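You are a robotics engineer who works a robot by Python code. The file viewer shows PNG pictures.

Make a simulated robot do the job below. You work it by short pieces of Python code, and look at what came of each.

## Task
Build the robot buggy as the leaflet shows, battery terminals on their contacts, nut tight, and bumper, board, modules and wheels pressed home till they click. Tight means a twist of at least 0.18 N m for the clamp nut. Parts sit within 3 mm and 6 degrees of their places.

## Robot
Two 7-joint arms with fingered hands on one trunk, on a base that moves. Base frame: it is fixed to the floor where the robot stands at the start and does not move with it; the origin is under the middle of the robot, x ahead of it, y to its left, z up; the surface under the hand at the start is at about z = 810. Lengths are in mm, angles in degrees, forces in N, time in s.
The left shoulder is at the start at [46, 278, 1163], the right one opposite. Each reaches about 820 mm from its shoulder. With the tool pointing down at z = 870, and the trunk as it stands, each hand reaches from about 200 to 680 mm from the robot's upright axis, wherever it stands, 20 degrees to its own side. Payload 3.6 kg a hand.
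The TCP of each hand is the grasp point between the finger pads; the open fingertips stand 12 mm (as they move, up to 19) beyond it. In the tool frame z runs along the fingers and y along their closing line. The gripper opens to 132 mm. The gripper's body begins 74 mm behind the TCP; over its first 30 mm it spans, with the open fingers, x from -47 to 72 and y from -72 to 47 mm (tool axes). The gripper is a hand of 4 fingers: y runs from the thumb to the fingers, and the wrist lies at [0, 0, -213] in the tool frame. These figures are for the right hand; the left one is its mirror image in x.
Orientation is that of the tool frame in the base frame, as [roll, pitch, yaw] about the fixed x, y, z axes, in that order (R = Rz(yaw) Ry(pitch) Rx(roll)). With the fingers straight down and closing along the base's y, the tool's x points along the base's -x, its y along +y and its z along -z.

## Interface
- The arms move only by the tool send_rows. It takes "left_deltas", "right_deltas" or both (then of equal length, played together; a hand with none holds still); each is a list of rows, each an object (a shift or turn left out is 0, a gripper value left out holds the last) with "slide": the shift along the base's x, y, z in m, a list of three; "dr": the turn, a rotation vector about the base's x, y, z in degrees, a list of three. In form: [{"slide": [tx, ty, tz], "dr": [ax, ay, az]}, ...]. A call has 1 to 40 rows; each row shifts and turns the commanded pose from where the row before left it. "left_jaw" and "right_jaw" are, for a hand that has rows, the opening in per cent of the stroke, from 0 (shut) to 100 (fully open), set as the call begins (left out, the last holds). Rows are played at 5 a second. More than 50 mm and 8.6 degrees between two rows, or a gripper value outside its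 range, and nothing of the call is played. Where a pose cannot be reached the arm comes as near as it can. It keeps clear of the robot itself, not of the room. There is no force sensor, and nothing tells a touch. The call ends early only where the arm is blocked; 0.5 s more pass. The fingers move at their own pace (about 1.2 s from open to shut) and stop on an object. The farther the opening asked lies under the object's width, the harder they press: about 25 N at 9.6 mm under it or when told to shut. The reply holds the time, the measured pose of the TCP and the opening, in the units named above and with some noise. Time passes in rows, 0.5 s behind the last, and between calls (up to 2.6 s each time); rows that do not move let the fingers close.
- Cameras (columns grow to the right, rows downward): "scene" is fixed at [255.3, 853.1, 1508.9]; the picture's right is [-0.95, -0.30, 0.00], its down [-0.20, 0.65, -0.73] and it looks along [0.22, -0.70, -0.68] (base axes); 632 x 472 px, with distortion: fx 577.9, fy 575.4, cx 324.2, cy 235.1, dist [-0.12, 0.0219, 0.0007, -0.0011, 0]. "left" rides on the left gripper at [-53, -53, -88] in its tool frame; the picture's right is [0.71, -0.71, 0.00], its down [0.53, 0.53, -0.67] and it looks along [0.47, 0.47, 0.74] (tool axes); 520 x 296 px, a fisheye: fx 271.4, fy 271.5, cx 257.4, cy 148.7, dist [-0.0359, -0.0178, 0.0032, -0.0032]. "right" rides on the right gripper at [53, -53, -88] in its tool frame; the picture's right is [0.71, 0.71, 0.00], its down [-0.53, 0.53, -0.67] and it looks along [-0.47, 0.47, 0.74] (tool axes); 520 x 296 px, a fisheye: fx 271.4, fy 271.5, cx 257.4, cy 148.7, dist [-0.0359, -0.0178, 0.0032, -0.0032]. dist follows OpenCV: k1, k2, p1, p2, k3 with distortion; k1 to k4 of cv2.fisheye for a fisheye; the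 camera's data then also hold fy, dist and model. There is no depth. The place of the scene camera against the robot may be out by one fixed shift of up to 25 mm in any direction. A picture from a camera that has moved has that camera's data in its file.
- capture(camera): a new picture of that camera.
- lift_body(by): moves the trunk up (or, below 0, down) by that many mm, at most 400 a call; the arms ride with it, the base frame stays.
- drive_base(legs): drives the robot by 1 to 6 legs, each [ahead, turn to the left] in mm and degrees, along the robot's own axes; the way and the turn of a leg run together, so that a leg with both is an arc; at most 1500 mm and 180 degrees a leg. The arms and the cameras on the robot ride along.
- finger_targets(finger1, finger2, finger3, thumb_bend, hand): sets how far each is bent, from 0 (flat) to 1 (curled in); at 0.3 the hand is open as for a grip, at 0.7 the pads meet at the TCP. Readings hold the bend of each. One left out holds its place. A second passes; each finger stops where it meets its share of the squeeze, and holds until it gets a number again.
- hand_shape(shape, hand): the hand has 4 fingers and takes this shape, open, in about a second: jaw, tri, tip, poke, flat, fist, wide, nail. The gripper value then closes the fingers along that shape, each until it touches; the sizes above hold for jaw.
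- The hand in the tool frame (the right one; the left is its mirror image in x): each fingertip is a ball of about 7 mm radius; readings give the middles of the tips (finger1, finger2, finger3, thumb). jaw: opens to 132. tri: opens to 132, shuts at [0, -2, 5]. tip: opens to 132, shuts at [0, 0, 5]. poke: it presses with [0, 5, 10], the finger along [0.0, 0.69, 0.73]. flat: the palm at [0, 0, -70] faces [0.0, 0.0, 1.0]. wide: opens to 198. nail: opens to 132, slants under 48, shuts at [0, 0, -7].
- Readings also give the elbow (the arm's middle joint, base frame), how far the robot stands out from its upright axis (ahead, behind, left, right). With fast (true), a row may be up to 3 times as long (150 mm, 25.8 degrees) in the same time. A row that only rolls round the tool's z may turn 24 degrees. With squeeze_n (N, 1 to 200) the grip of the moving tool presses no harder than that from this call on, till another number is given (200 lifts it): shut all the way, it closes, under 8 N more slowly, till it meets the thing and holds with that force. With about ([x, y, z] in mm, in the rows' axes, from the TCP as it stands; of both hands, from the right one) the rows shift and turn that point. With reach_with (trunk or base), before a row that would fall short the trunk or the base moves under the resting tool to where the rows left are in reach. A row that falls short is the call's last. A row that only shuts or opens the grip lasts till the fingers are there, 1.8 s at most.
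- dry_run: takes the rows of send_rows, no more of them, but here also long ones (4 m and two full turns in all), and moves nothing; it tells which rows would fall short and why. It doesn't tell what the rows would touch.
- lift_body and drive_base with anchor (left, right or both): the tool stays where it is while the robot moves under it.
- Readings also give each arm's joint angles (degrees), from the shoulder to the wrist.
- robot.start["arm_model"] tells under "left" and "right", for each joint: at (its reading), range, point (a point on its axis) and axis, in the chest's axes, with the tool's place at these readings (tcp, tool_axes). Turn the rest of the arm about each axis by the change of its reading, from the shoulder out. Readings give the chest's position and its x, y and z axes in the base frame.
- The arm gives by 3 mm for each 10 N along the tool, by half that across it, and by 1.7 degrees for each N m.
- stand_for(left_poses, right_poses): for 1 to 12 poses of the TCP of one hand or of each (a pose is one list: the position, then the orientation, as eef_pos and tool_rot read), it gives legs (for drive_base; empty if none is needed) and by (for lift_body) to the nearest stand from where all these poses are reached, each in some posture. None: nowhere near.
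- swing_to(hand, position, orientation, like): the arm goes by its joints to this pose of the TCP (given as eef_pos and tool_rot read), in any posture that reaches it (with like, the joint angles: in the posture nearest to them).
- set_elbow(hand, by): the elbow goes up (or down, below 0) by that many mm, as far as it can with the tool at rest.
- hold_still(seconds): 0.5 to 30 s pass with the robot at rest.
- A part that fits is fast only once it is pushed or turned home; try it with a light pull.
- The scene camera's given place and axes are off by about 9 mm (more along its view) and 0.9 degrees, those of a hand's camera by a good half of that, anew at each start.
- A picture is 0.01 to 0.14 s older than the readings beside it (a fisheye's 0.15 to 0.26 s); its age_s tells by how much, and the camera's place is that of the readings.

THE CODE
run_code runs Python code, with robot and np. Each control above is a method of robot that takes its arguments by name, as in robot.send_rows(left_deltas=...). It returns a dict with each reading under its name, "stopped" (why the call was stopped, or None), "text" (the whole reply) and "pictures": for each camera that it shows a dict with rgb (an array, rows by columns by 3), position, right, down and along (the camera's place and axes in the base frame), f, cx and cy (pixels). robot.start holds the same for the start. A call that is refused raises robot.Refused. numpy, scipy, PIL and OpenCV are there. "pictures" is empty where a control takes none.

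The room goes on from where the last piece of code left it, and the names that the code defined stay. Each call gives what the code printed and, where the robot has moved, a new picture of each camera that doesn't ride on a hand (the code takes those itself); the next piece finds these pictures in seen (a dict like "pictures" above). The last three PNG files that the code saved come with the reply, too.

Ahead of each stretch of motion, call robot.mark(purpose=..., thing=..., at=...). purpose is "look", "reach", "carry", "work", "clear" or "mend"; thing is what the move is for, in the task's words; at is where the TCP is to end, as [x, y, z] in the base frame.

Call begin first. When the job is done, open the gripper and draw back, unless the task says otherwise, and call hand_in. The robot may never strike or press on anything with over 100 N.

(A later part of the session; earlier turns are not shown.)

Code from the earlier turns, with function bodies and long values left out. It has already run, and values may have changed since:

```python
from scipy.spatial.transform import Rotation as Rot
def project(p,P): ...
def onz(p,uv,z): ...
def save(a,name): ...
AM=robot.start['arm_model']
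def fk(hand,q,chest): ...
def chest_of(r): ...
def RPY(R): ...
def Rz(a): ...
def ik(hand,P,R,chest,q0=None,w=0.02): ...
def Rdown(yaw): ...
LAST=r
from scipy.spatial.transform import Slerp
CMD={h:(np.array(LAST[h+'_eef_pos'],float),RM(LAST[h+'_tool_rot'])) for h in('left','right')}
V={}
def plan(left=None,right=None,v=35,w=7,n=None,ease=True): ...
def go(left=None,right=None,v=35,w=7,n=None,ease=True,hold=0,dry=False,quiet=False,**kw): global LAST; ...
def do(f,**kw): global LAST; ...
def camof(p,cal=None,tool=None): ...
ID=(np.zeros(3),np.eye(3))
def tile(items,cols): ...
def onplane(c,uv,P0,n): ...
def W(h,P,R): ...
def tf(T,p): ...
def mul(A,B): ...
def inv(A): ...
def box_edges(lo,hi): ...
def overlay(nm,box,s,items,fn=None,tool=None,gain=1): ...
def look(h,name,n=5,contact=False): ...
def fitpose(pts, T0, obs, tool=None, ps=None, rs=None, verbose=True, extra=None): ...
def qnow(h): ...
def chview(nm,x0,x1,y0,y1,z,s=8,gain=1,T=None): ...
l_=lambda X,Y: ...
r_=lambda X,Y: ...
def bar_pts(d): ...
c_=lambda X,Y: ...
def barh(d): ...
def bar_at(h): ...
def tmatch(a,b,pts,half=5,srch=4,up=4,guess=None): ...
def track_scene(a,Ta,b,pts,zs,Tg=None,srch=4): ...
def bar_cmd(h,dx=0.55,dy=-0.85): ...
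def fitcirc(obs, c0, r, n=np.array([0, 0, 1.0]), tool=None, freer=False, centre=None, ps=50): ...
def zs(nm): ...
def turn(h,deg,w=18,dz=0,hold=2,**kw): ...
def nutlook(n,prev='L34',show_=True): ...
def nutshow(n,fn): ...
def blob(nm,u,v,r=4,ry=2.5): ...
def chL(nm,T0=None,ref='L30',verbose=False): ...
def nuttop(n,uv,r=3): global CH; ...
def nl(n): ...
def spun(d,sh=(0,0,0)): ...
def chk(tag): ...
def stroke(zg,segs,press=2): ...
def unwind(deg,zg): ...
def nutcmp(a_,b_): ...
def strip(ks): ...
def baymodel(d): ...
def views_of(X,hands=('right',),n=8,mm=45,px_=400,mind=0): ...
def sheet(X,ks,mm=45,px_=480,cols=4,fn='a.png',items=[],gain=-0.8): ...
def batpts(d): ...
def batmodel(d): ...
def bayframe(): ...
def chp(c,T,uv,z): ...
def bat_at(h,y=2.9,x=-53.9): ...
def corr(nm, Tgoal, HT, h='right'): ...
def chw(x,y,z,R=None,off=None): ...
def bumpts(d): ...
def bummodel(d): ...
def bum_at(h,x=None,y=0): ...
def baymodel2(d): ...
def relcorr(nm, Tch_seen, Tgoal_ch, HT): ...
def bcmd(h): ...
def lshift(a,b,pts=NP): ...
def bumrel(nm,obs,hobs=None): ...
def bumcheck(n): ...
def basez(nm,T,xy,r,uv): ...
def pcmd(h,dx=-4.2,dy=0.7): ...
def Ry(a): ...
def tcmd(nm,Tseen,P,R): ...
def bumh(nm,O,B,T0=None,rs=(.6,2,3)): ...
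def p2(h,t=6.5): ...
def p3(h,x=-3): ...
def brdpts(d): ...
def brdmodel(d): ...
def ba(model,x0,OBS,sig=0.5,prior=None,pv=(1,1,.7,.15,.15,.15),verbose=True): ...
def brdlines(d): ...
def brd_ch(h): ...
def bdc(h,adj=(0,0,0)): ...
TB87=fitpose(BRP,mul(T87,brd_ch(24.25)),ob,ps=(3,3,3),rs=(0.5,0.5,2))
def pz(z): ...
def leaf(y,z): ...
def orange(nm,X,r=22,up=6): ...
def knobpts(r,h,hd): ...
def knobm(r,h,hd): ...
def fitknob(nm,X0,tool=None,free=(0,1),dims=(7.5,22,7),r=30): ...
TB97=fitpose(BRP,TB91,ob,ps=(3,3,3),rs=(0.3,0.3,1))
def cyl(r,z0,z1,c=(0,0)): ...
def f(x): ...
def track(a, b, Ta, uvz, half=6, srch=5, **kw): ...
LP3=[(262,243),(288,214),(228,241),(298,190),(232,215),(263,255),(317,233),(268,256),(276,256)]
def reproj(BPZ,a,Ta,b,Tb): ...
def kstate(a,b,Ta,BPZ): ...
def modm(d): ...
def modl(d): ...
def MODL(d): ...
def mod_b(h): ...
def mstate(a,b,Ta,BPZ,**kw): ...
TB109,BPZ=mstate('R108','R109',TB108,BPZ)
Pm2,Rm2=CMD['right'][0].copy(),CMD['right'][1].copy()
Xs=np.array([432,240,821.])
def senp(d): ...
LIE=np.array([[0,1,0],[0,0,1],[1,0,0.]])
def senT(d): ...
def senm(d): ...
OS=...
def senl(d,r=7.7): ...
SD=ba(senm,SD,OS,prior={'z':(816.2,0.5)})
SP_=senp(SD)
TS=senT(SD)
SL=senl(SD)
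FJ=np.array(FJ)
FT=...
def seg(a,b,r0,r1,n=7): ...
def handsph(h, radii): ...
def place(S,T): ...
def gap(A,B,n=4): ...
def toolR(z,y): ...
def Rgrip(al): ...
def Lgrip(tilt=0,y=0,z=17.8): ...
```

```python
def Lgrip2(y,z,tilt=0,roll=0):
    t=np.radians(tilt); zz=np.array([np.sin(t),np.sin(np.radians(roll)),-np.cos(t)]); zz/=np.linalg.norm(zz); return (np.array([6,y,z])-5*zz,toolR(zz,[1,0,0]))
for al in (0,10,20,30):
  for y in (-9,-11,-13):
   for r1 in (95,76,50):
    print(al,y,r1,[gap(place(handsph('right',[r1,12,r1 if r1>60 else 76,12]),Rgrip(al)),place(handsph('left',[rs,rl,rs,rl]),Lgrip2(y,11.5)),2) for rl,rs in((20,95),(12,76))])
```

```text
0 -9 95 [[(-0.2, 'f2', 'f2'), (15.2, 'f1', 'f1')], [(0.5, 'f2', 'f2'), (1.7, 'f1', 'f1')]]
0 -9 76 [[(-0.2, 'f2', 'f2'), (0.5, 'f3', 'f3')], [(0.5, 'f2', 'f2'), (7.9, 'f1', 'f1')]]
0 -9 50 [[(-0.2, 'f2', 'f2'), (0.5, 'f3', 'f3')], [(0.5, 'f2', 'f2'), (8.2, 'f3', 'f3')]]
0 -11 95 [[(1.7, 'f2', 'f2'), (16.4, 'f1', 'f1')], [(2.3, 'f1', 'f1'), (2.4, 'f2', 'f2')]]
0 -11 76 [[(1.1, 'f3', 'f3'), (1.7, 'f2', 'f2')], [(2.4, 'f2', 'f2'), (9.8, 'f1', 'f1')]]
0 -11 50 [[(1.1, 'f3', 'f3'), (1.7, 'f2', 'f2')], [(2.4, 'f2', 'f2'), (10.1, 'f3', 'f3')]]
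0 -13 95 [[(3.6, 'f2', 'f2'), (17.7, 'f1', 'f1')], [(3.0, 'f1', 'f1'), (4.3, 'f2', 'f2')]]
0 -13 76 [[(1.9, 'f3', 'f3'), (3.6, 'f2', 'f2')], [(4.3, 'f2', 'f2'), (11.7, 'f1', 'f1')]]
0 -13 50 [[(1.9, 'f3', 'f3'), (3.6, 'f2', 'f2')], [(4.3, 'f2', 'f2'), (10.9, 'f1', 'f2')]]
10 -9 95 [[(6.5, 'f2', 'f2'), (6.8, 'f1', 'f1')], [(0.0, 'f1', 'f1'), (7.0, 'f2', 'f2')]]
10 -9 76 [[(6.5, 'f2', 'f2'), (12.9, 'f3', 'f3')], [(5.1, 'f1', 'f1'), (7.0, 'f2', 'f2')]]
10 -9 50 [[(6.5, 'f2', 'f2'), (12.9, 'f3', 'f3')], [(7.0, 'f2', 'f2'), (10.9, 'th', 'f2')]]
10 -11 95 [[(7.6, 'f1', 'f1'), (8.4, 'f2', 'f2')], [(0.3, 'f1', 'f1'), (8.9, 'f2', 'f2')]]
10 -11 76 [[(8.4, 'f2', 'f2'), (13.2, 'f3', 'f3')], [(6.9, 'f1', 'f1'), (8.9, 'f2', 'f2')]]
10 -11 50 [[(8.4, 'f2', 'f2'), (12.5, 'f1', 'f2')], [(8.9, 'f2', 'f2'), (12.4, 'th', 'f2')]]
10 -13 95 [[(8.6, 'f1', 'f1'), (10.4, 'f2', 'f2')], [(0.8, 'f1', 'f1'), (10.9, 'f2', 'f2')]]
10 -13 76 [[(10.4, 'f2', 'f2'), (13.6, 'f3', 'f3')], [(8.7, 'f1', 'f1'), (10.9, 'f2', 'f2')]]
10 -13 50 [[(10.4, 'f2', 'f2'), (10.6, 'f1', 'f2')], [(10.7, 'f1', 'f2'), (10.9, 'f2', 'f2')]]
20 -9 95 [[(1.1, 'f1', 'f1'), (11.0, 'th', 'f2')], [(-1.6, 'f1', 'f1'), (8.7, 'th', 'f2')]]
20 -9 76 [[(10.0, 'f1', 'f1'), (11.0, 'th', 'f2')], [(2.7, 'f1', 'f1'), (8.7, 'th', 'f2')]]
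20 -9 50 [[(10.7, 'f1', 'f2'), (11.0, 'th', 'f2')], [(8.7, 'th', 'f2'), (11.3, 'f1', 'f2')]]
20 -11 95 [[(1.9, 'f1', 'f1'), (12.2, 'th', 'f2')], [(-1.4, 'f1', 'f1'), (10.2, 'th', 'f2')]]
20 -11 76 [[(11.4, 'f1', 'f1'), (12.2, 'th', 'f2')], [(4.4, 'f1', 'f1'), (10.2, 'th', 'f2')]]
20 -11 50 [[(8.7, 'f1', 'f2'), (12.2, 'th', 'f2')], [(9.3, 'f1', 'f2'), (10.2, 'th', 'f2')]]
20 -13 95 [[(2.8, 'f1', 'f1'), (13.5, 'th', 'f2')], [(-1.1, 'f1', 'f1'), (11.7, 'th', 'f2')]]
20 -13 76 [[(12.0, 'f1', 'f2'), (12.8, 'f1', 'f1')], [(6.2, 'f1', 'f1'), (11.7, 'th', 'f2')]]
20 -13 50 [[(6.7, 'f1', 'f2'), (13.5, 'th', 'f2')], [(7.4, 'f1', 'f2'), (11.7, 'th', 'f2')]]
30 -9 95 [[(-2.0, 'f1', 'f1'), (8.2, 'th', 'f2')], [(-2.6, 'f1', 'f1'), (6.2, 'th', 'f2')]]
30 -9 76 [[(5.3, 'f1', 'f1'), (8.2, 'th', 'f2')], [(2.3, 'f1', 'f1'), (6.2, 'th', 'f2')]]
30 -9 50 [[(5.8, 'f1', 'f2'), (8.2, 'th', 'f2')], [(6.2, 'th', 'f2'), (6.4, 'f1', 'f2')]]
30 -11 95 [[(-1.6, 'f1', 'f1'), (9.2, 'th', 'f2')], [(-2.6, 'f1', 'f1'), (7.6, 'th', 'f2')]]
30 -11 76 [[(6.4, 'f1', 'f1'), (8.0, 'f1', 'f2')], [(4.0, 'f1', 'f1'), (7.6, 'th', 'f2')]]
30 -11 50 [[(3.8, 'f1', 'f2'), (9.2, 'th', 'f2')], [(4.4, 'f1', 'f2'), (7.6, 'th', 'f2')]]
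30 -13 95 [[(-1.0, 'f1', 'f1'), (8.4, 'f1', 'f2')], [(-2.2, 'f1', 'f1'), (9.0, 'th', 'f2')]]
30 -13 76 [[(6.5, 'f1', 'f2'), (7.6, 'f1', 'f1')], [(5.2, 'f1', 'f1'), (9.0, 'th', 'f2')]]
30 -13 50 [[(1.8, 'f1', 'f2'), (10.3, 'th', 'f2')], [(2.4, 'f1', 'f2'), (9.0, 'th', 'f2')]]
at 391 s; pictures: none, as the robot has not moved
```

```python
GR=Rgrip(14); GL=Lgrip2(-10,11.5)
Tpick=mul(TS,GR); print('pick',Tpick[0],RPY(Tpick[1]))
ch=chest_of(LAST)
def chain(h,Ts,q0):
    q=q0; T0=Ts[0]; qs=[]; worst=0
    for T1 in Ts[1:]:
        sl=Slerp([0,1],Rot.from_matrix(np.array([T0[1],T1[1]])))
        for s in np.linspace(0,1,9)[1:]:
            q,e=ik(h,T0[0]+(T1[0]-T0[0])*s,sl(s).as_matrix(),ch,q,w=0.05); worst=max(worst,e); qs.append(q)
        T0=T1
    return q,worst,np.array(qs)
qp,e,_=chain('right',[CMD['right'],Tpick],qnow('right')); print('q pick',qp.round(0),round(e,1))
Tins=mul(mul(TB109,(np.array([21,0,8.6]),np.eye(3))),GL); print('insert',Tins[0],RPY(Tins[1]))
for pos in [(500,330,950),(540,330,950),(500,380,960),(470,380,960)]:
  for hd in (-69,-90):
    for tl in (0,15,25):
        TH=(np.array(pos,float),Rz(hd)@Ry(-tl))
        q,e,qs=chain('right',[Tpick,mul(TH,GR)],qp); Tl=mul(TH,GL)
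        ql,el,_=chain('left',[CMD['left'],Tl],qnow('left')); qi,ei,_=chain('left',[Tl,Tins],ql)
        print(pos,hd,tl,'R',q.round(0),round(e,1),fk('right',q,ch)[2][3].round(0),'L',ql.round(0),round(el,1),'ins',qi.round(0),round(ei,1))
```

```text
pick [445.7  238.45 831.3 ] [180.     0.   139.74]
q pick [ 63.  40. -73. 120.  69. -90.  50.] 0.0
insert [566.72 381.15 877.26] [-179.89   -0.04   20.53]
(500, 330, 950) -69 0 R [ 32.  30. -30.  90. 127. -67. -64.] 0.1 [376. -66. 928.] L [ 130.   14. -118.   88.  -41.   52.  172.] 0.3 ins [ 114.   12. -124.   74.  -45.   50.  160.] 0.0
(500, 330, 950) -69 15 R [ 40.  37. -36.  97. 118. -63. -52.] 0.0 [406. -86. 968.] L [ 131.   22. -121.  101.  -43.   31.  172.] 0.4 ins [ 115.   12. -126.   74.  -43.   50.  159.] 0.0
(500, 330, 950) -69 25 R [ 46.  41. -40. 100. 112. -62. -43.] 0.0 [426. -89. 998.] L [  50.    0.  -28.  107. -135.  115.  172.] 1.2 ins [  61.    3.  -37.   73. -138.  112.  159.] 0.0
(500, 330, 950) -90 0 R [ 22.  37. -32. 110. 116. -38. -55.] 0.1 [ 327. -115.  916.] L [ 90.  17. -69.  89. -92.  94. 170.] 0.0 ins [  79.   17.  -69.   74. -103.   90.  172.] 0.1
(500, 330, 950) -90 15 R [ 35.  49. -43. 116. 101. -33. -29.] 0.1 [ 380. -142.  984.] L [ 84.  26. -66.  98. -91.  82. 168.] 0.0 ins [  79.   17.  -69.   74. -103.   90.  172.] 0.1
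(500, 330, 950) -90 25 R [ 44.  52. -48. 118.  91. -37. -13.] 0.1 [ 408. -140. 1022.] L [ 79.  31. -64. 102. -90.  73. 165.] 0.0 ins [  79.   17.  -69.   74. -103.   90.  172.] 0.1
(540, 330, 950) -69 0 R [ 38.  28. -29.  79. 128. -72. -67.] 0.0 [398. -45. 940.] L [ 120.   14. -109.   77.  -51.   62.  172.] 0.3 ins [ 109.   16. -116.   74.  -57.   56.  166.] 0.0
(540, 330, 950) -69 15 R [ 44.  34. -34.  86. 120. -68. -56.] 0.0 [421. -65. 976.] L [ 122.   24. -113.   92.  -51.   41.  172.] 0.3 ins [ 112.   14. -120.   74.  -52.   53.  163.] 0.0
(540, 330, 950) -69 25 R [ 49.  38. -39.  90. 114. -67. -48.] 0.0 [ 438.  -69. 1004.] L [  57.    6.  -31.   98. -128.  106.  172.] 0.2 ins [  63.    6.  -42.   73. -131.  109.  162.] 0.0
(540, 330, 950) -90 0 R [ 26.  34. -29. 101. 118. -44. -58.] 0.1 [345. -95. 917.] L [ 91.  15. -69.  79. -92.  94. 162.] 0.0 ins [  79.   17.  -69.   74. -103.   90.  172.] 0.1
(540, 330, 950) -90 15 R [ 36.  44. -38. 107. 106. -40. -36.] 0.1 [ 389. -122.  976.] L [ 85.  23. -66.  87. -90.  82. 160.] 0.0 ins [  79.   17.  -69.   74. -103.   90.  172.] 0.1
(540, 330, 950) -90 25 R [ 44.  48. -44. 109.  97. -43. -21.] 0.0 [ 415. -123. 1013.] L [ 80.  28. -64.  92. -88.  74. 158.] 0.0 ins [  79.   17.  -69.   74. -103.   90.  172.] 0.1
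(500, 380, 960) -69 0 R [ 36.  24. -32.  88. 123. -63. -62.] 0.0 [390. -29. 928.] L [ 129.   23. -118.   95.  -46.   52.  172.] 0.3 ins [ 113.   13. -122.   74.  -49.   52.  162.] 0.0
(500, 380, 960) -69 15 R [ 44.  31. -38.  94. 114. -60. -48.] 0.0 [422. -46. 968.] L [ 129.   32. -120.  107.  -49.   33.  172.] 0.4 ins [ 113.   13. -123.   74.  -48.   51.  162.] 0.0
(500, 380, 960) -69 25 R [ 50.  34. -42.  97. 107. -61. -38.] 0.0 [443. -47. 998.] L [ 127.   37. -122.  113.  -53.   21.  172.] 0.4 ins [ 113.   13. -123.   74.  -48.   51.  162.] 0.0
(500, 380, 960) -90 0 R [ 28.  33. -37. 108. 109. -33. -48.] 0.2 [353. -83. 917.] L [ 89.  26. -68.  97. -90.  94. 169.] 0.0 ins [  79.   17.  -69.   74. -103.   90.  172.] 0.1
(500, 380, 960) -90 15 R [ 42.  43. -49. 114.  92. -30. -18.] 0.1 [ 411. -105.  989.] L [ 83.  34. -65. 103. -88.  82. 165.] 0.0 ins [  79.   17.  -69.   74. -103.   90.  172.] 0.1
(500, 380, 960) -90 25 R [ 50.  44. -51. 115.  82. -38.  -3.] 0.0 [ 434.  -97. 1019.] L [ 78.  39. -63. 106. -86.  74. 161.] 0.0 ins [  79.   17.  -69.   74. -103.   90.  172.] 0.1
(470, 380, 960) -69 0 R [ 33.  26. -34.  95. 121. -59. -59.] 0.1 [376. -43. 920.] L [ 135.   22. -122.  102.  -40.   45.  172.] 0.3 ins [ 115.   12. -126.   74.  -43.   50.  159.] 0.0
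(470, 380, 960) -69 15 R [ 42.  33. -40. 101. 112. -56. -44.] 0.0 [413. -59. 963.] L [ 135.   30. -125.  114.  -45.   26.  172.] 0.4 ins [ 115.   12. -126.   74.  -43.   49.  159.] 0.0
(470, 380, 960) -69 25 R [ 49.  36. -44. 104. 105. -58. -34.] 0.0 [437. -59. 995.] L [ 134.   35. -128.  120.  -49.   14.  172.] 0.6 ins [ 115.   12. -126.   74.  -43.   50.  159.] 0.0
(470, 380, 960) -90 0 R [ 27.  36. -41. 114. 107. -27. -45.] 0.2 [348. -99. 922.] L [106.  31. -89. 104. -75.  74. 172.] 0.3 ins [  99.   19. -101.   74.  -74.   66.  171.] 0.0
(470, 380, 960) -90 15 R [ 44.  47. -55. 120.  83. -24.  -8.] 0.1 [ 414. -117. 1006.] L [ 82.  36. -65. 110. -89.  82. 171.] 0.0 ins [  76.   16.  -65.   74. -106.   93.  171.] 0.2
(470, 380, 960) -90 25 R [ 50.  46. -54. 121.  75. -36.   6.] 0.0 [ 432. -104. 1023.] L [ 77.  41. -63. 114. -87.  73. 167.] 0.0 ins [  77.   16.  -67.   74. -105.   91.  172.] 0.1
at 391 s; pictures: none, as the robot has not moved
```

```python
GL=(GL[0],GL[1]@Rz(180))
print([gap(place(handsph('right',[r1,12,r1,12]),GR),place(handsph('left',[rs,rl,rs,rl]),GL),3) for rl,rs,r1 in((20,95,76),(12,76,76))])
Tins=mul(mul(TB109,(np.array([21,0,8.6]),np.eye(3))),GL); print('insert',Tins[0],RPY(Tins[1]))
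for pos in [(520,330,945),(540,340,950)]:
  for hd in (-69,-85):
    for tl in (10,25):
        TH=(np.array(pos,float),Rz(hd)@Ry(-tl))
        q,e,qs=chain('right',[Tpick,mul(TH,GR)],qp); Tl=mul(TH,GL)
        ql,el,_=chain('left',[CMD['left'],Tl],qnow('left')); qi,ei,_=chain('left',[Tl,Tins],ql)
        lo=min((v[:,2]-v[:,3]).min() for v in place(handsph('right',[76,12,76,12]),mul(TH,GR)).values())
        print(pos,hd,tl,'R',q.round(0),round(e,1),fk('right',q,ch)[2][3].round(0),'low',round(lo),'L',ql.round(0),round(el,1),'ins',qi.round(0),round(ei,1))
S=place(handsph('right',[95,20,95,20]),Tpick); print({k:(v[0,:3].round(0).tolist(),round((v[:,2]-v[:,3]).min(),1)) for k,v in S.items()})
```

```text
[[(10.1, 'f2', 'th'), (13.2, 'th', 'th'), (14.1, 'f1', 'f3')], [(4.9, 'f1', 'f3'), (10.4, 'f2', 'th'), (10.8, 'th', 'th')]]
insert [566.72 381.15 877.26] [ 179.89    0.04 -159.47]
(520, 330, 945) -69 10 R [ 39.  34. -33.  89. 122. -66. -59.] 0.0 [403. -70. 957.] low 909 L [ 88.  22. -69.  93. -94.  83.   9.] 0.0 ins [ 84.  19. -77.  74. -96.  84.  -7.] 0.0
(520, 330, 945) -69 25 R [ 47.  39. -40.  95. 113. -65. -46.] 0.0 [430. -79. 999.] low 930 L [ 81.  31. -67. 104. -99.  70.  11.] 0.0 ins [ 85.  19. -78.  74. -95.  83.  -7.] 0.0
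(520, 330, 945) -85 10 R [ 32.  40. -35. 105. 113. -45. -47.] 0.1 [ 372. -113.  951.] low 909 L [ 87.  22. -69.  91. -91.  84.  -9.] 0.0 ins [ 84.  18. -76.  74. -96.  84.  -7.] 0.0
(520, 330, 945) -85 25 R [ 43.  47. -43. 109. 101. -46. -27.] 0.0 [ 412. -121. 1006.] low 930 L [ 80.  30. -65.  99. -92.  72. -12.] 0.0 ins [ 84.  19. -77.  74. -95.  84.  -7.] 0.0
(540, 340, 950) -69 10 R [ 42.  31. -33.  83. 122. -68. -60.] 0.0 [416. -52. 963.] low 914 L [ 88.  23. -69.  89. -93.  84.   5.] 0.0 ins [ 84.  19. -77.  74. -96.  84.  -7.] 0.0
(540, 340, 950) -69 25 R [ 50.  36. -39.  89. 113. -67. -47.] 0.0 [ 441.  -61. 1003.] low 935 L [ 81.  31. -66. 100. -97.  70.   6.] 0.0 ins [ 84.  19. -78.  74. -95.  83.  -7.] 0.0
(540, 340, 950) -85 10 R [ 35.  38. -34. 100. 113. -47. -48.] 0.1 [385. -96. 952.] low 914 L [ 88.  23. -68.  87. -90.  85. -13.] 0.0 ins [ 83.  18. -76.  74. -96.  84.  -7.] 0.0
(540, 340, 950) -85 25 R [ 45.  44. -42. 104. 102. -48. -28.] 0.0 [ 422. -104. 1005.] low 935 L [ 80.  30. -64.  95. -90.  73. -16.] 0.0 ins [ 84.  19. -77.  74. -96.  84.  -7.] 0.0
{'f1': ([374.0, 300.0, 838.0], np.float64(831.0)), 'f2': ([459.0, 254.0, 826.0], np.float64(819.0)), 'f3': ([518.0, 177.0, 838.0], np.float64(831.0)), 'th': ([433.0, 223.0, 826.0], np.float64(819.0)), 'palm': ([419.0, 261.0, 915.0], np.float64(901.3)), 'cam': ([364.0, 232.0, 928.0], np.float64(905.3))}
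at 391 s; pictures: none, as the robot has not moved
```

```python
robot.mark(purpose='clear',thing='module',at=[float(x) for x in Pm2+[0,0,35]])
go(right=[(Pm2,Rm2)],n=3,quiet=True)
Pr=Pm2+TB109[1]@np.array([0,-0.8,0])
go(right=[(Pr,Rm2)],n=1,hold=2,right_jaw=15.5,quiet=True)
go(right=[(Pr+[0,0,10],Rm2),(Pr+[-5,-10,42],Rm2)],v=14,quiet=True)
do(robot.hand_shape,shape='tip',hand='right')
look('right','R112'); look('left','L112',n=10); print(lshift('L108','L112',LP3[1:7]))
RS0=Rdown(RPY(Tpick[1])[2]-180)
robot.mark(purpose='reach',thing='sensor',at=[float(x) for x in Tpick[0]])
go(right=[W('right',[470,280,900],Rdown(-48)),W('right',[447,241,872],RS0),W('right',[Tpick[0][0],Tpick[0][1]-0.8,856],RS0)],v=25,hold=4,right_jaw=21)
look('right','R113'); print(zs('R113'),LAST['right_fingertips'])
save(overlay('R113',(160,20,350,190),7,[(TS,SL)],gain=-0.7),'a.png')
save(tile([overlay('R112',(180,20,340,150),6,[],gain=-0.7),overlay('L112',(255,225,345,285),11,[],gain=-0.7)],2)[:,:1990],'b.png')
```

```text
[[-1.19, 0.74, 0.97], [-0.54, 0.67, 0.99], [-1.44, 1.26, 0.97], [-1.04, 1.11, 0.98], [-0.29, 0.51, 0.98], [-0.98, 0.72, 0.96]]
right: pos [444.8 238.  857.9] err [-0.3   1.55  1.9 ] rot err [0.13 0.15 0.36] open 26.7 bend [0.09, 0.62, 0.05, 0.62] q [63.9, 40.4, -69.0, 122.4, 72.0, -93.3, 50.7]
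[856.    -1.19   1.53   0.41  -0.3    1.55   1.9    0.22   0.16   0.35] [[93.0, 0.0, -5.3], [-0.4, 20.2, 4.7], [-95.7, 0.6, -10.4], [0.3, -19.8, 5.5]]
at 399 s; pictures: scene, a.png, b.png
```

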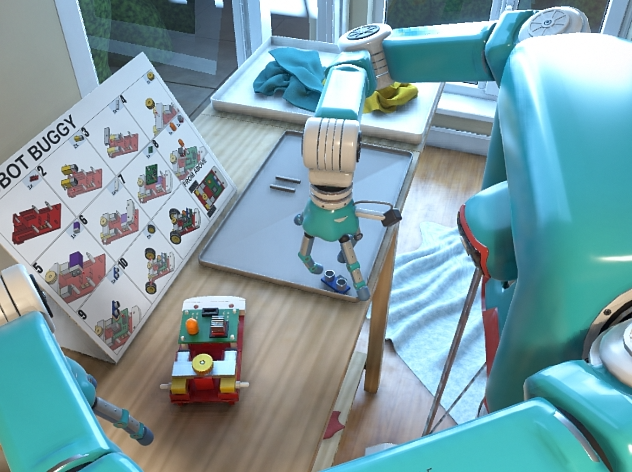

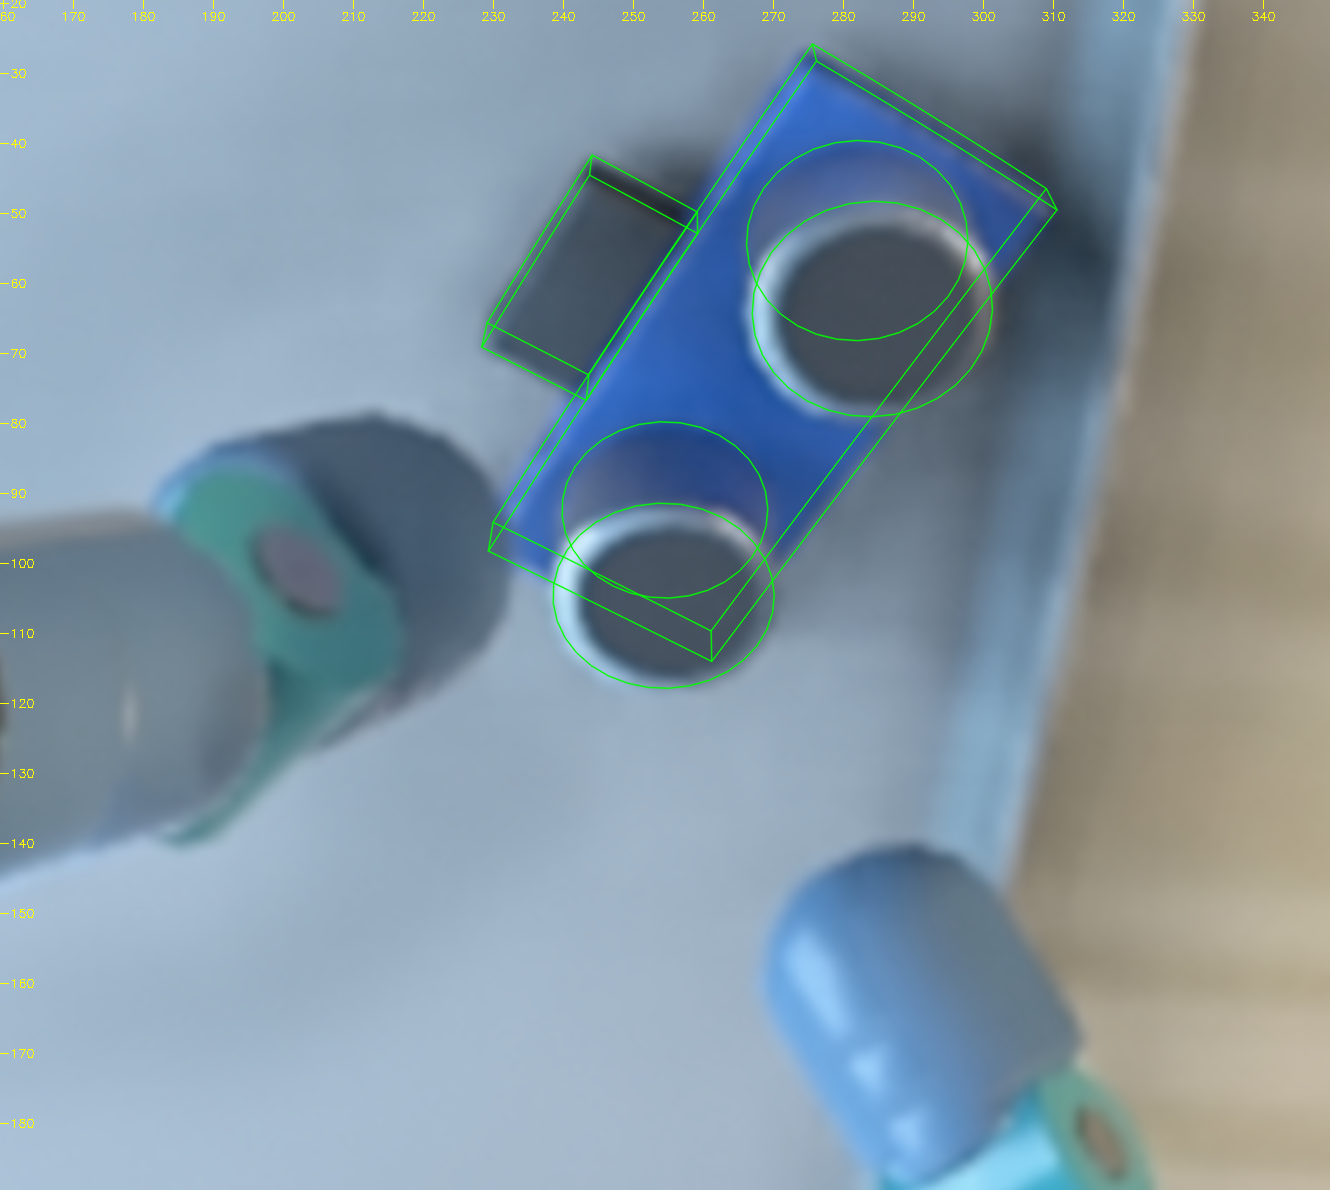

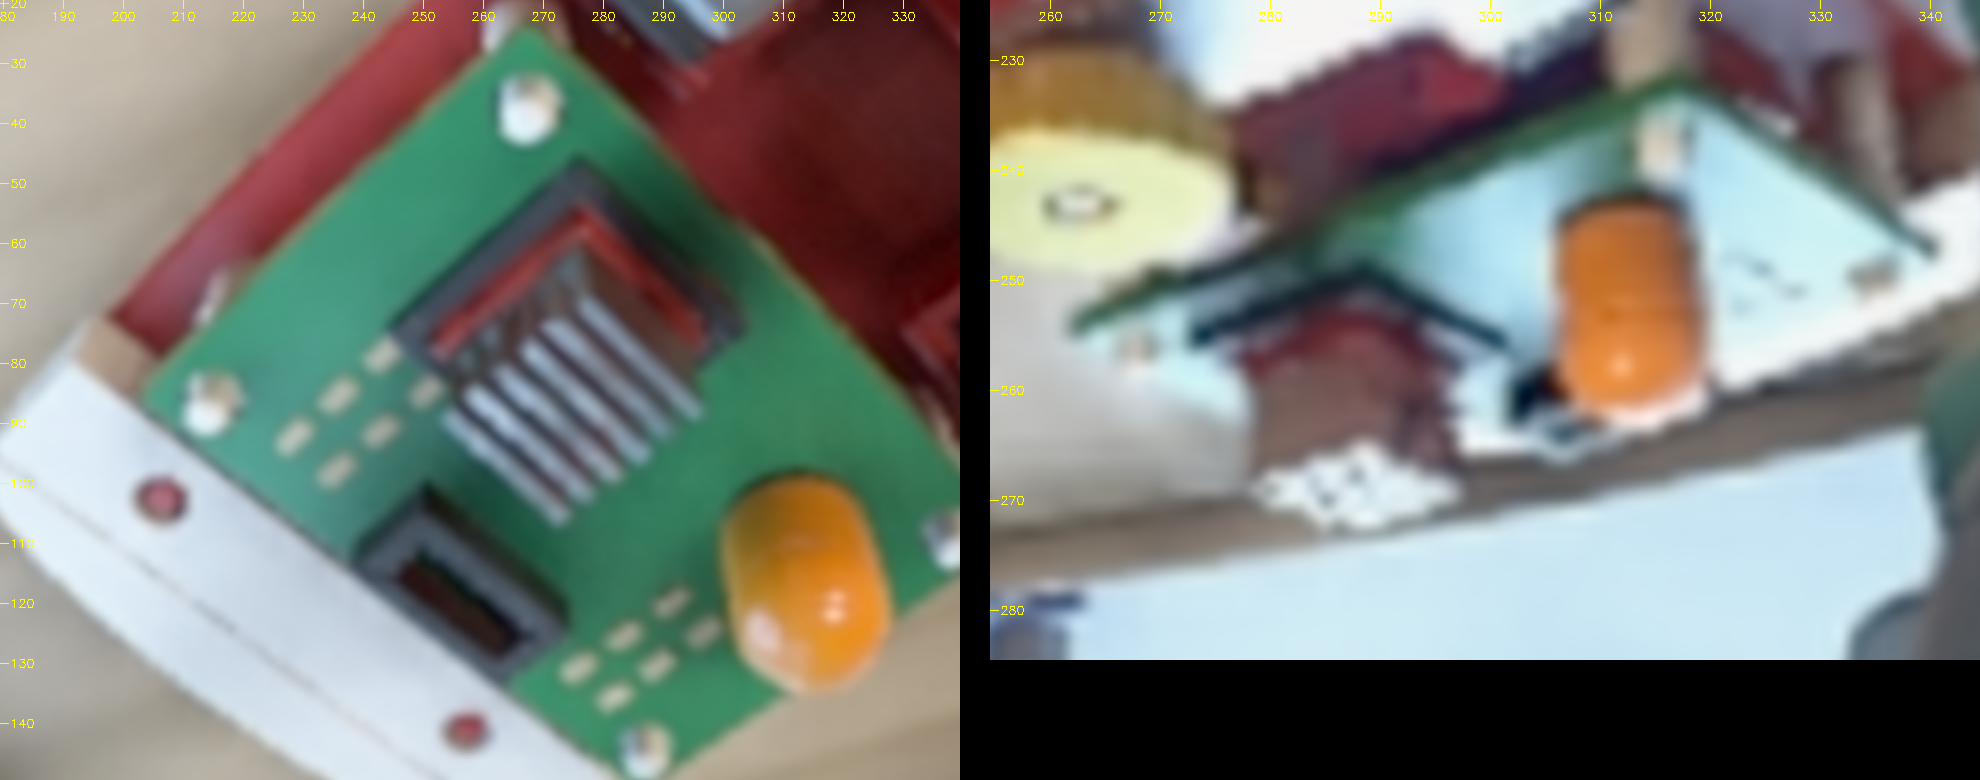

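```python
OS['R113']={'ER':(284,64.7),'EL':(254.7,105.3),'BbR':(275.3,27.3),'TfR':(309.5,50.5),'PbR':(244,42.5),'PfL':(228.7,69.3)}
TS3=fitpose(SP_,TS,[('R113',k,uv,0.5) for k,uv in OS['R113'].items()],ps=(3,3,0.7),rs=(0.1,0.1,2))
g=relcorr('R113',TS3,(GR[0]+[0.7,0,0],GR[1]),ID); Pq=g[0]; RS1=Rdown(RPY(g[1])[2]-180); print(Pq,RPY(g[1]))
go(right=[(Pq+[0,0,10],RS1),(Pq,RS1)],v=9,hold=2)
look('right','R114'); print(zs('R114'))
m=tmatch('R113','R114',[(284,64.7),(254.7,105.3)],half=14,srch=6,guess=project(camof(V['R114']),tf(TS3,np.array([SP_['ER'],SP_['EL']])))); print(m, project(camof(V['R114']),tf(TS3,np.array([SP_['ER'],SP_['EL']]))))
print('eye in tool',onplane(camof(V['R114'],tool=ID),m[1,:2],np.array([0,0,1.1]),np.array([0,0,1.])))
save(overlay('R114',(180,30,350,190),7,[(TS3,SL)],gain=-0.7),'a.png')
```

```text
d [ 0.81  0.06 -0.93 -0.01 -0.   -0.01] +- [0.29 0.12 0.62 0.1  0.1  0.39]
res [('ER', [-0.1, 0.1]), ('EL', [-0.4, 0.1]), ('BbR', [0.1, -0.5]), ('TfR', [0.5, -0.2]), ('PbR', [0.2, 0.1]), ('PfL', [-0.2, 0.5])]
[446.36 237.22 830.97] [-179.94    0.27  139.38]
right: pos [446.5 240.4 833.1] err [0.14 3.18 2.13] rot err [0.19 0.23 0.22] open 26.6 bend [0.09, 0.62, 0.05, 0.62] q [61.8, 39.3, -71.1, 120.0, 68.6, -91.3, 49.7]
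[830.97   0.66   2.8    1.68   0.14   3.18   2.13   0.08   0.2    0.14]
[[280.75  83.74   0.72]
 [246.2  132.5    0.88]] [[286.75  87.24]
 [251.54 134.05]]
eye in tool [-0.63 -2.85  1.1 ]
at 401 s; pictures: scene, a.png
```

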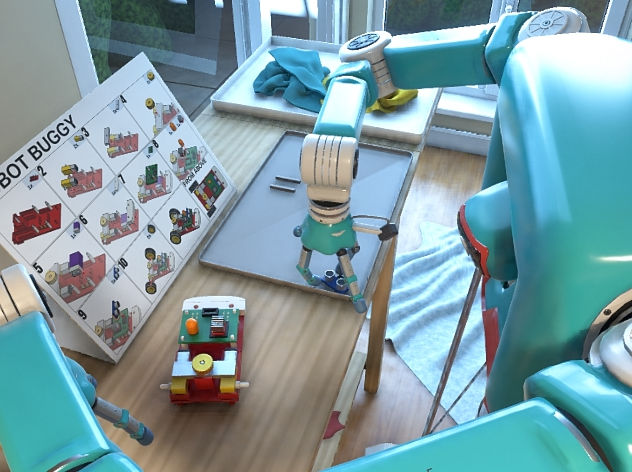

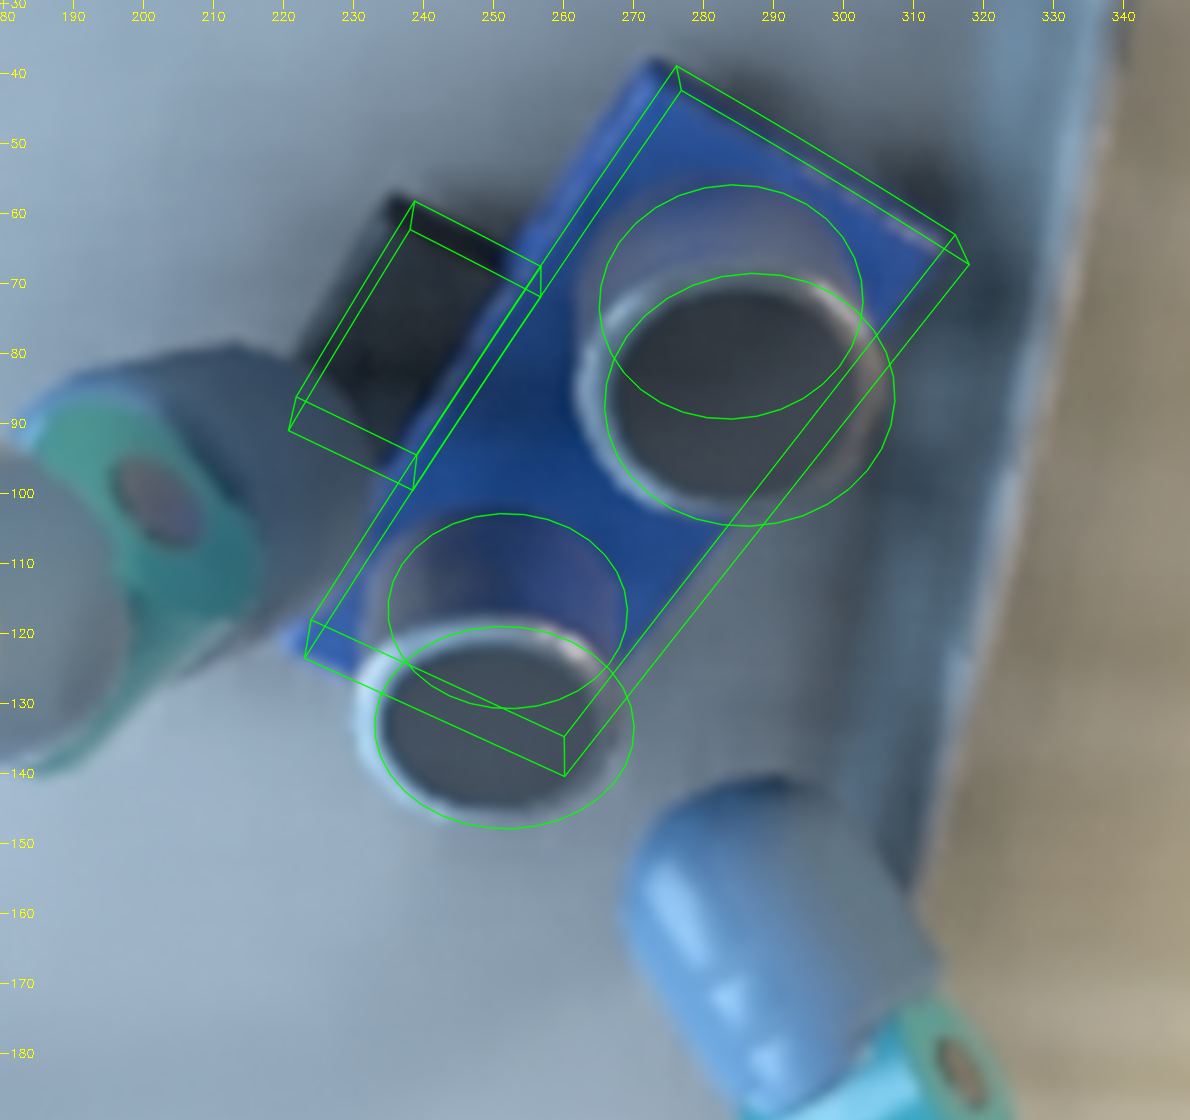

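```python
OS['R114']={'ER':(284.2,85.3),'EL':(249,132),'BbR':(272.5,37.5),'TfR':(314.5,66.3),'PbR':(235.5,57),'BfL':(219.3,121.5)}
HS=fitpose(SP_,mul(inv(V['R114']['tool']),TS3),[('R114',k,uv,0.5) for k,uv in OS['R114'].items()],tool=ID,ps=(3,3,2),rs=(0.2,0.2,2))
e=tf(HS,SP_['EL']); print('eye face in tool',e)
d=RS1@np.array([e[0],e[1],0]); print(d)
Pq2=CMD['right'][0]+d
go(right=[(Pq2,RS1)],n=1,hold=1,quiet=True)
go(right=[(Pq2,RS1)],n=1,hold=3,right_jaw=0,squeeze_n=10)
look('right','R115'); print(zs('R115'),LAST['right_fingertips'])
save(overlay('R115',(180,30,350,190),7,[((HS[0]-[e[0],e[1],0],HS[1]),SL)],tool=ID,gain=-0.7),'a.png')
```

```text
d [-0.69 -1.19  0.82  0.07 -0.07  0.35] +- [0.2  0.24 0.49 0.21 0.2  0.37]
res [('ER', [-1.0, 0.2]), ('EL', [-0.8, 0.2]), ('BbR', [0.5, 0.1]), ('TfR', [0.1, -0.4]), ('PbR', [0.3, -0.3]), ('BfL', [0.7, 0.3])]
eye face in tool [-0.61 -1.77  2.25]
[-0.69 -1.74  0.  ]
right: pos [446.7 238.3 832.4] err [1.03 2.82 1.43] rot err [0.06 0.08 0.22] open 12.6 bend [0.23, 0.67, 0.24, 0.67] q [61.6, 39.6, -71.1, 120.5, 68.5, -91.3, 49.8]
[830.97   0.01   2.48   1.62   1.03   2.82   1.43   0.15   0.09   0.15] [[80.0, -0.1, 2.6], [0.3, 13.1, 5.1], [-79.3, 0.2, 1.3], [-0.2, -11.2, 4.7]]
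at 404 s; pictures: scene, a.png
```

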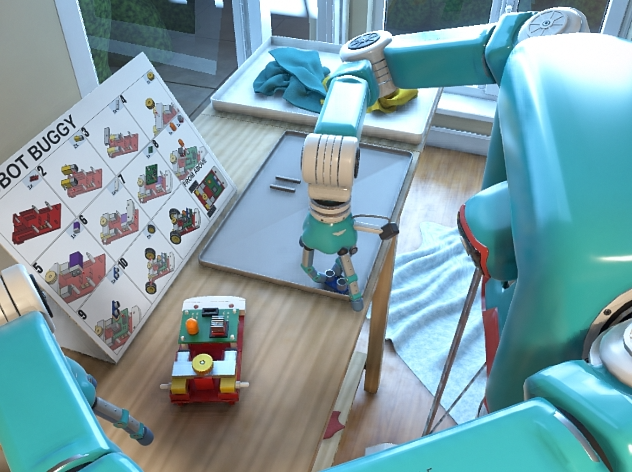

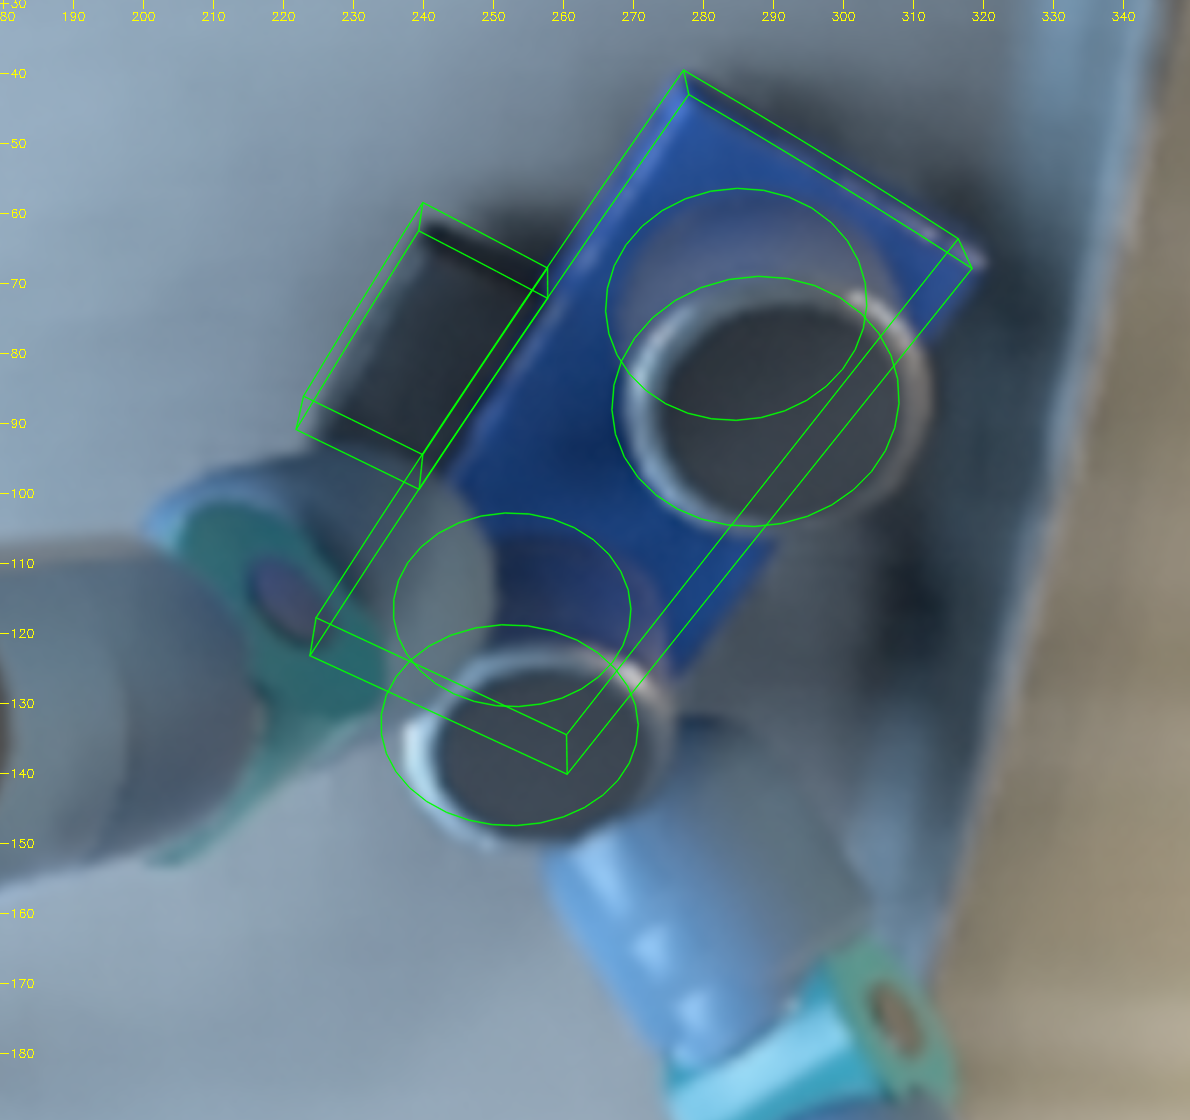

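```python
TH=(np.array([530,335,945.]),Rz(-75)@Ry(-15))
robot.mark(purpose='carry',thing='sensor',at=[float(x) for x in mul(TH,GR)[0]])
go(right=[(Pq2+[0,0,28],RS1)],v=9,hold=0)
do(robot.hand_shape,shape='tip',hand='left')
look('right','R116'); print(zs('R116'),LAST['right_fingertips'])
print(lshift('R115','R116',[(278,42),(318,66),(241,63),(272,86),(305,74),(241,137),(268,126)]))
save(overlay('R116',(180,20,350,190),7,[((HS[0]-[e[0],e[1],0],HS[1]),SL)],tool=ID,gain=-0.7),'a.png')
```

```text
right: pos [446.5 236.  859.8] err [0.83 0.52 0.83] rot err [0.05 0.22 0.22] open 12.6 bend [0.25, 0.67, 0.27, 0.67] q [63.9, 40.4, -68.6, 122.3, 72.2, -93.6, 50.9]
[858.97   0.5    2.18  -0.49   0.83   0.52   0.73   0.18   0.11   0.05] [[76.8, -0.4, 4.3], [0.3, 13.1, 5.1], [-76.0, 0.0, 3.2], [-0.2, -11.2, 4.7]]
[[-0.33, 0.3, 0.94], [3.91, -3.8, 0.56], [-0.15, 0.36, 0.98], [-0.05, -0.02, 1.0], [0.42, 0.05, 0.96], [-0.2, 0.26, 0.99], [-0.23, -0.3, 0.99]]
at 406 s; pictures: scene, a.png
```

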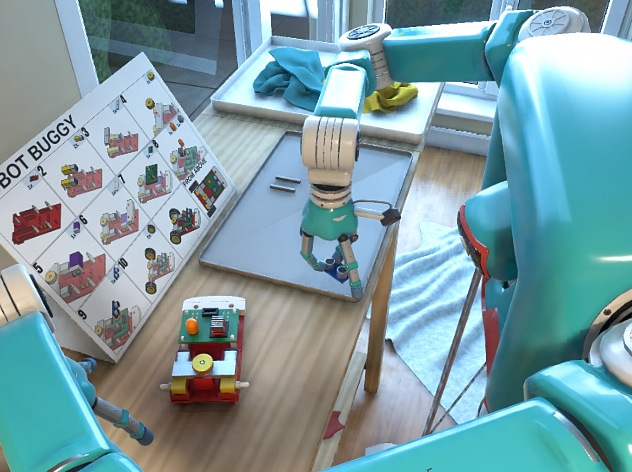

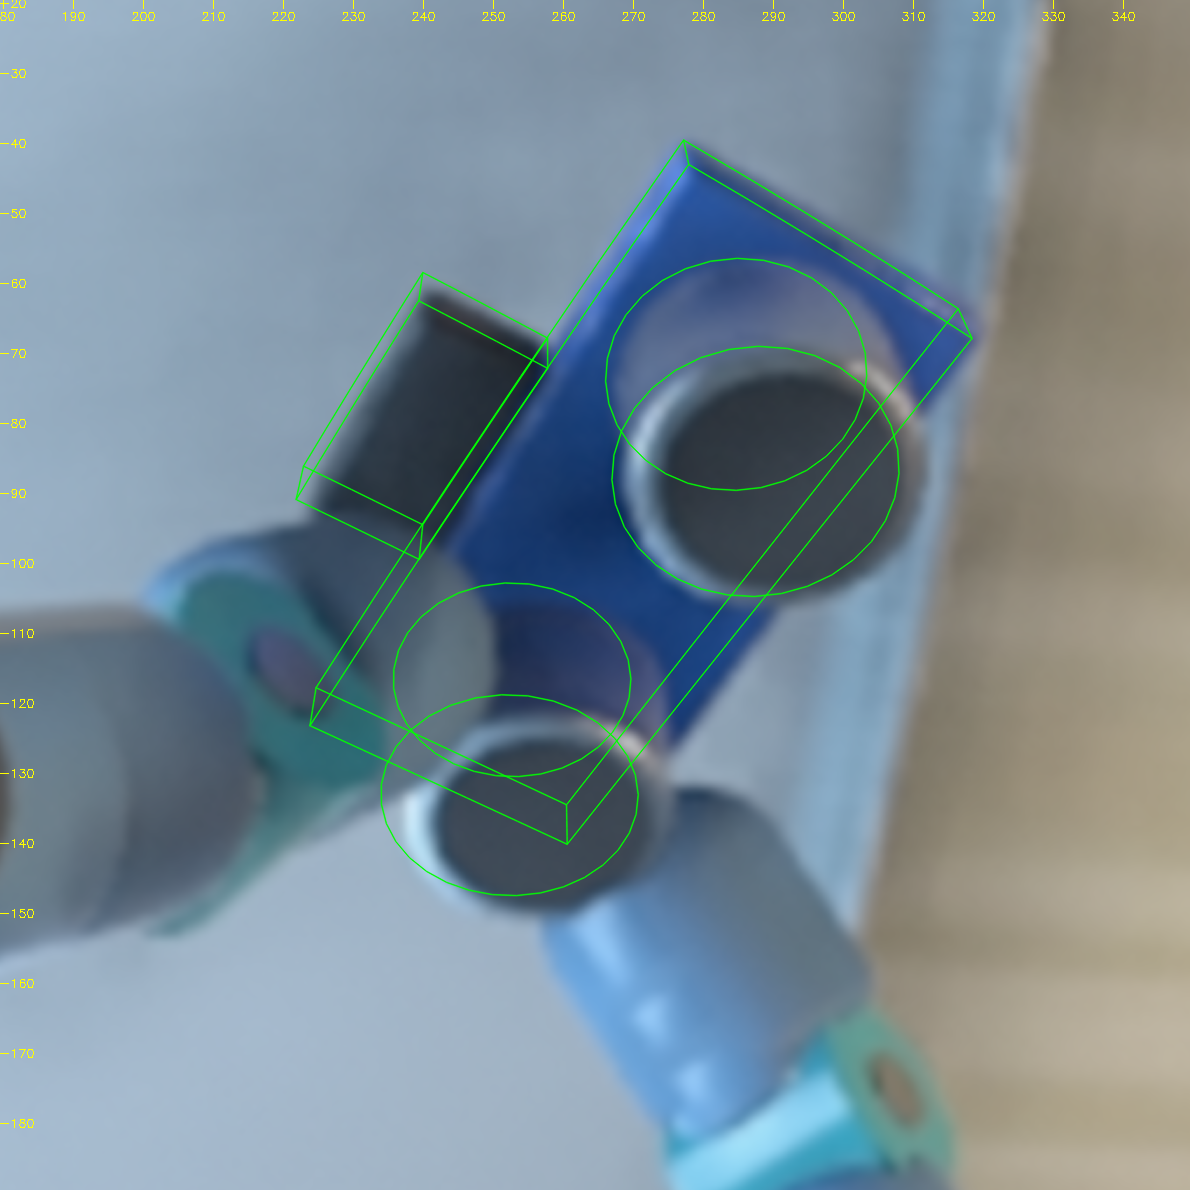

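```python
OS['R116']={'ER':(290.3,88.2),'EL':(256.5,136),'BbR':(277,40),'TfR':(320,67),'PbR':(240.7,60.3)}
HS=fitpose(SP_,HS,[('R116',k,uv,0.5) for k,uv in OS['R116'].items()],tool=ID,ps=(3,3,1.5),rs=(2,2,2)); print('tool in sensor',inv(HS)[0],GR[0],np.degrees(Rot.from_matrix(inv(HS)[1]@GR[1].T).as_rotvec()))
Tr=mul(TH,inv(HS)); Tl=mul(TH,GL); pre=(Tl[0]-42*Tl[1][:,2],Tl[1])
def mid(A,B,s): return Slerp([0,1],Rot.from_matrix(np.array([A,B])))(s).as_matrix()
wr=[W('right',[470,262,905],mid(RS1,Tr[1],0.25)),W('right',*Tr)]
wl=[W('left',[575,560,985],mid(CMD['left'][1],Tl[1],0.35)),W('left',pre[0]+[-3,45,25],mid(CMD['left'][1],Tl[1],0.9)),W('left',*pre)]
def chk(left,right,rl,rr,**kw):
    _,po=plan(left=left,right=right,**kw); N=len(next(iter(po.values()))[0]); out=[]
    for i in range(N):
        T={h:((po[h][0][i],po[h][1][i]) if h in po else CMD[h]) for h in('left','right')}
        A=place(handsph('left',rl),T['left']); B=place(handsph('right',rr),T['right'])
        out.append((gap(A,B,1)[0],round(min((v[:,2]-v[:,3]).min() for v in A.values())),round(min((v[:,2]-v[:,3]).min() for v in B.values()))))
    print('rows',N,'min gap',min(o[0] for o in out),'lowest L',min(o[1] for o in out),'lowest R',min(o[2] for o in out)); return out
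o=chk(wl,wr,[95,21,95,21],[76,12,76,12],v=30,w=6)
r=go(left=wl,right=wr,v=30,w=6,dry=True)
```

```text
d [ 0.96  2.56 -1.18  1.05 -0.79 -2.11] +- [0.19 0.27 0.52 0.96 0.85 0.56]
res [('ER', [-0.1, -0.0]), ('EL', [-0.1, -0.2]), ('BbR', [0.4, 0.0]), ('TfR', [-0.0, -0.1]), ('PbR', [-0.1, 0.3])]
tool in sensor [15.32 13.55  8.1 ] [14.6  12.94  9.76] [-1.98  1.27  0.78]
rows 19 min gap (18.3, 'th', 'f2') lowest L 904 lowest R 851
19 rows; every row is in reach
left fingertips at the last pose, as now bent (base frame): [[606.0, 366.0, 1010.0], [500.0, 407.0, 981.0], [427.0, 318.0, 1012.0], [537.0, 271.0, 1018.0]]
right fingertips at the last pose, as now bent (base frame): [[472.0, 315.0, 977.0], [547.0, 336.0, 968.0], [616.0, 346.0, 936.0], [542.0, 328.0, 946.0]]
at 406 s; pictures: scene
```

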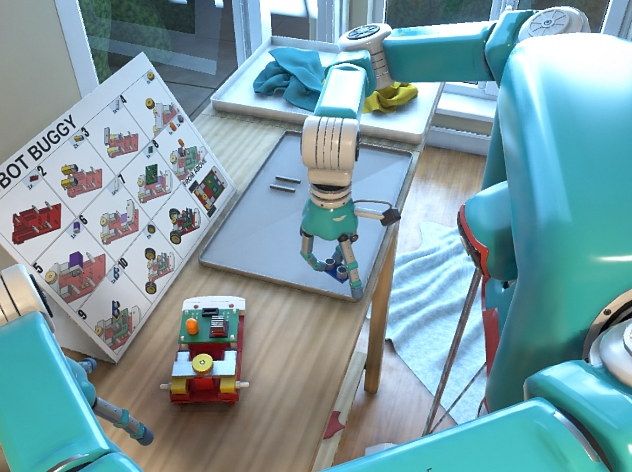

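```python
go(left=wl,right=wr,v=30,w=6,hold=4,left_jaw=21)
look('right','R117'); look('left','L117'); print(zs('R117'),zs('L117'),LAST['left_fingertips'],LAST['right_fingertips'])
print(lshift('R116','R117',[(278,42),(241,63),(272,86),(305,74),(241,137),(268,126)]))
TSw=mul(V['R117']['tool'],HS)
save(overlay('R117',(0,0,520,296),3,[(TSw,SL)],gain=-0.8),'a.png'); save(overlay('L117',(0,0,520,296),3,[(TSw,SL)],gain=-0.8),'b.png')
```

```text
left: pos [ 517.   340.9 1004.5] err [-1.52 -0.54  2.24] rot err [-0.01  0.41  0.2 ] open 27.4 bend [0.05, 0.62, 0.1, 0.62] q [87.8, 27.7, -63.8, 95.2, -89.7, 83.7, 0.7]
right: pos [545.2 328.5 957.5] err [-0.58  3.46  0.71] rot err [-0.02 -0.11  0.17] open 12.6 bend [0.25, 0.67, 0.27, 0.67] q [39.4, 35.5, -34.1, 93.0, 116.8, -60.8, -50.3]
[956.79  -0.29   2.55   1.4   -0.58   3.46   0.71  -0.11  -0.22   0.3 ] [1002.26   -0.33   -1.51    1.08   -1.52   -0.54    2.24    0.02    0.25    0.13] [[-95.9, -0.1, -8.8], [0.2, 21.1, 5.0], [91.6, -0.6, -5.0], [0.3, -20.9, 6.5]] [[76.8, -0.4, 4.3], [0.3, 13.1, 5.1], [-76.0, 0.0, 3.2], [-0.2, -11.2, 4.7]]
[[-2.36, -1.57, 0.74], [-5.0, 2.25, 0.82], [1.7, 0.27, 0.95], [0.31, 1.7, 0.87], [1.01, -0.72, 0.9], [-2.42, -0.81, 0.87]]
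at 411 s; pictures: scene, a.png, b.png
```

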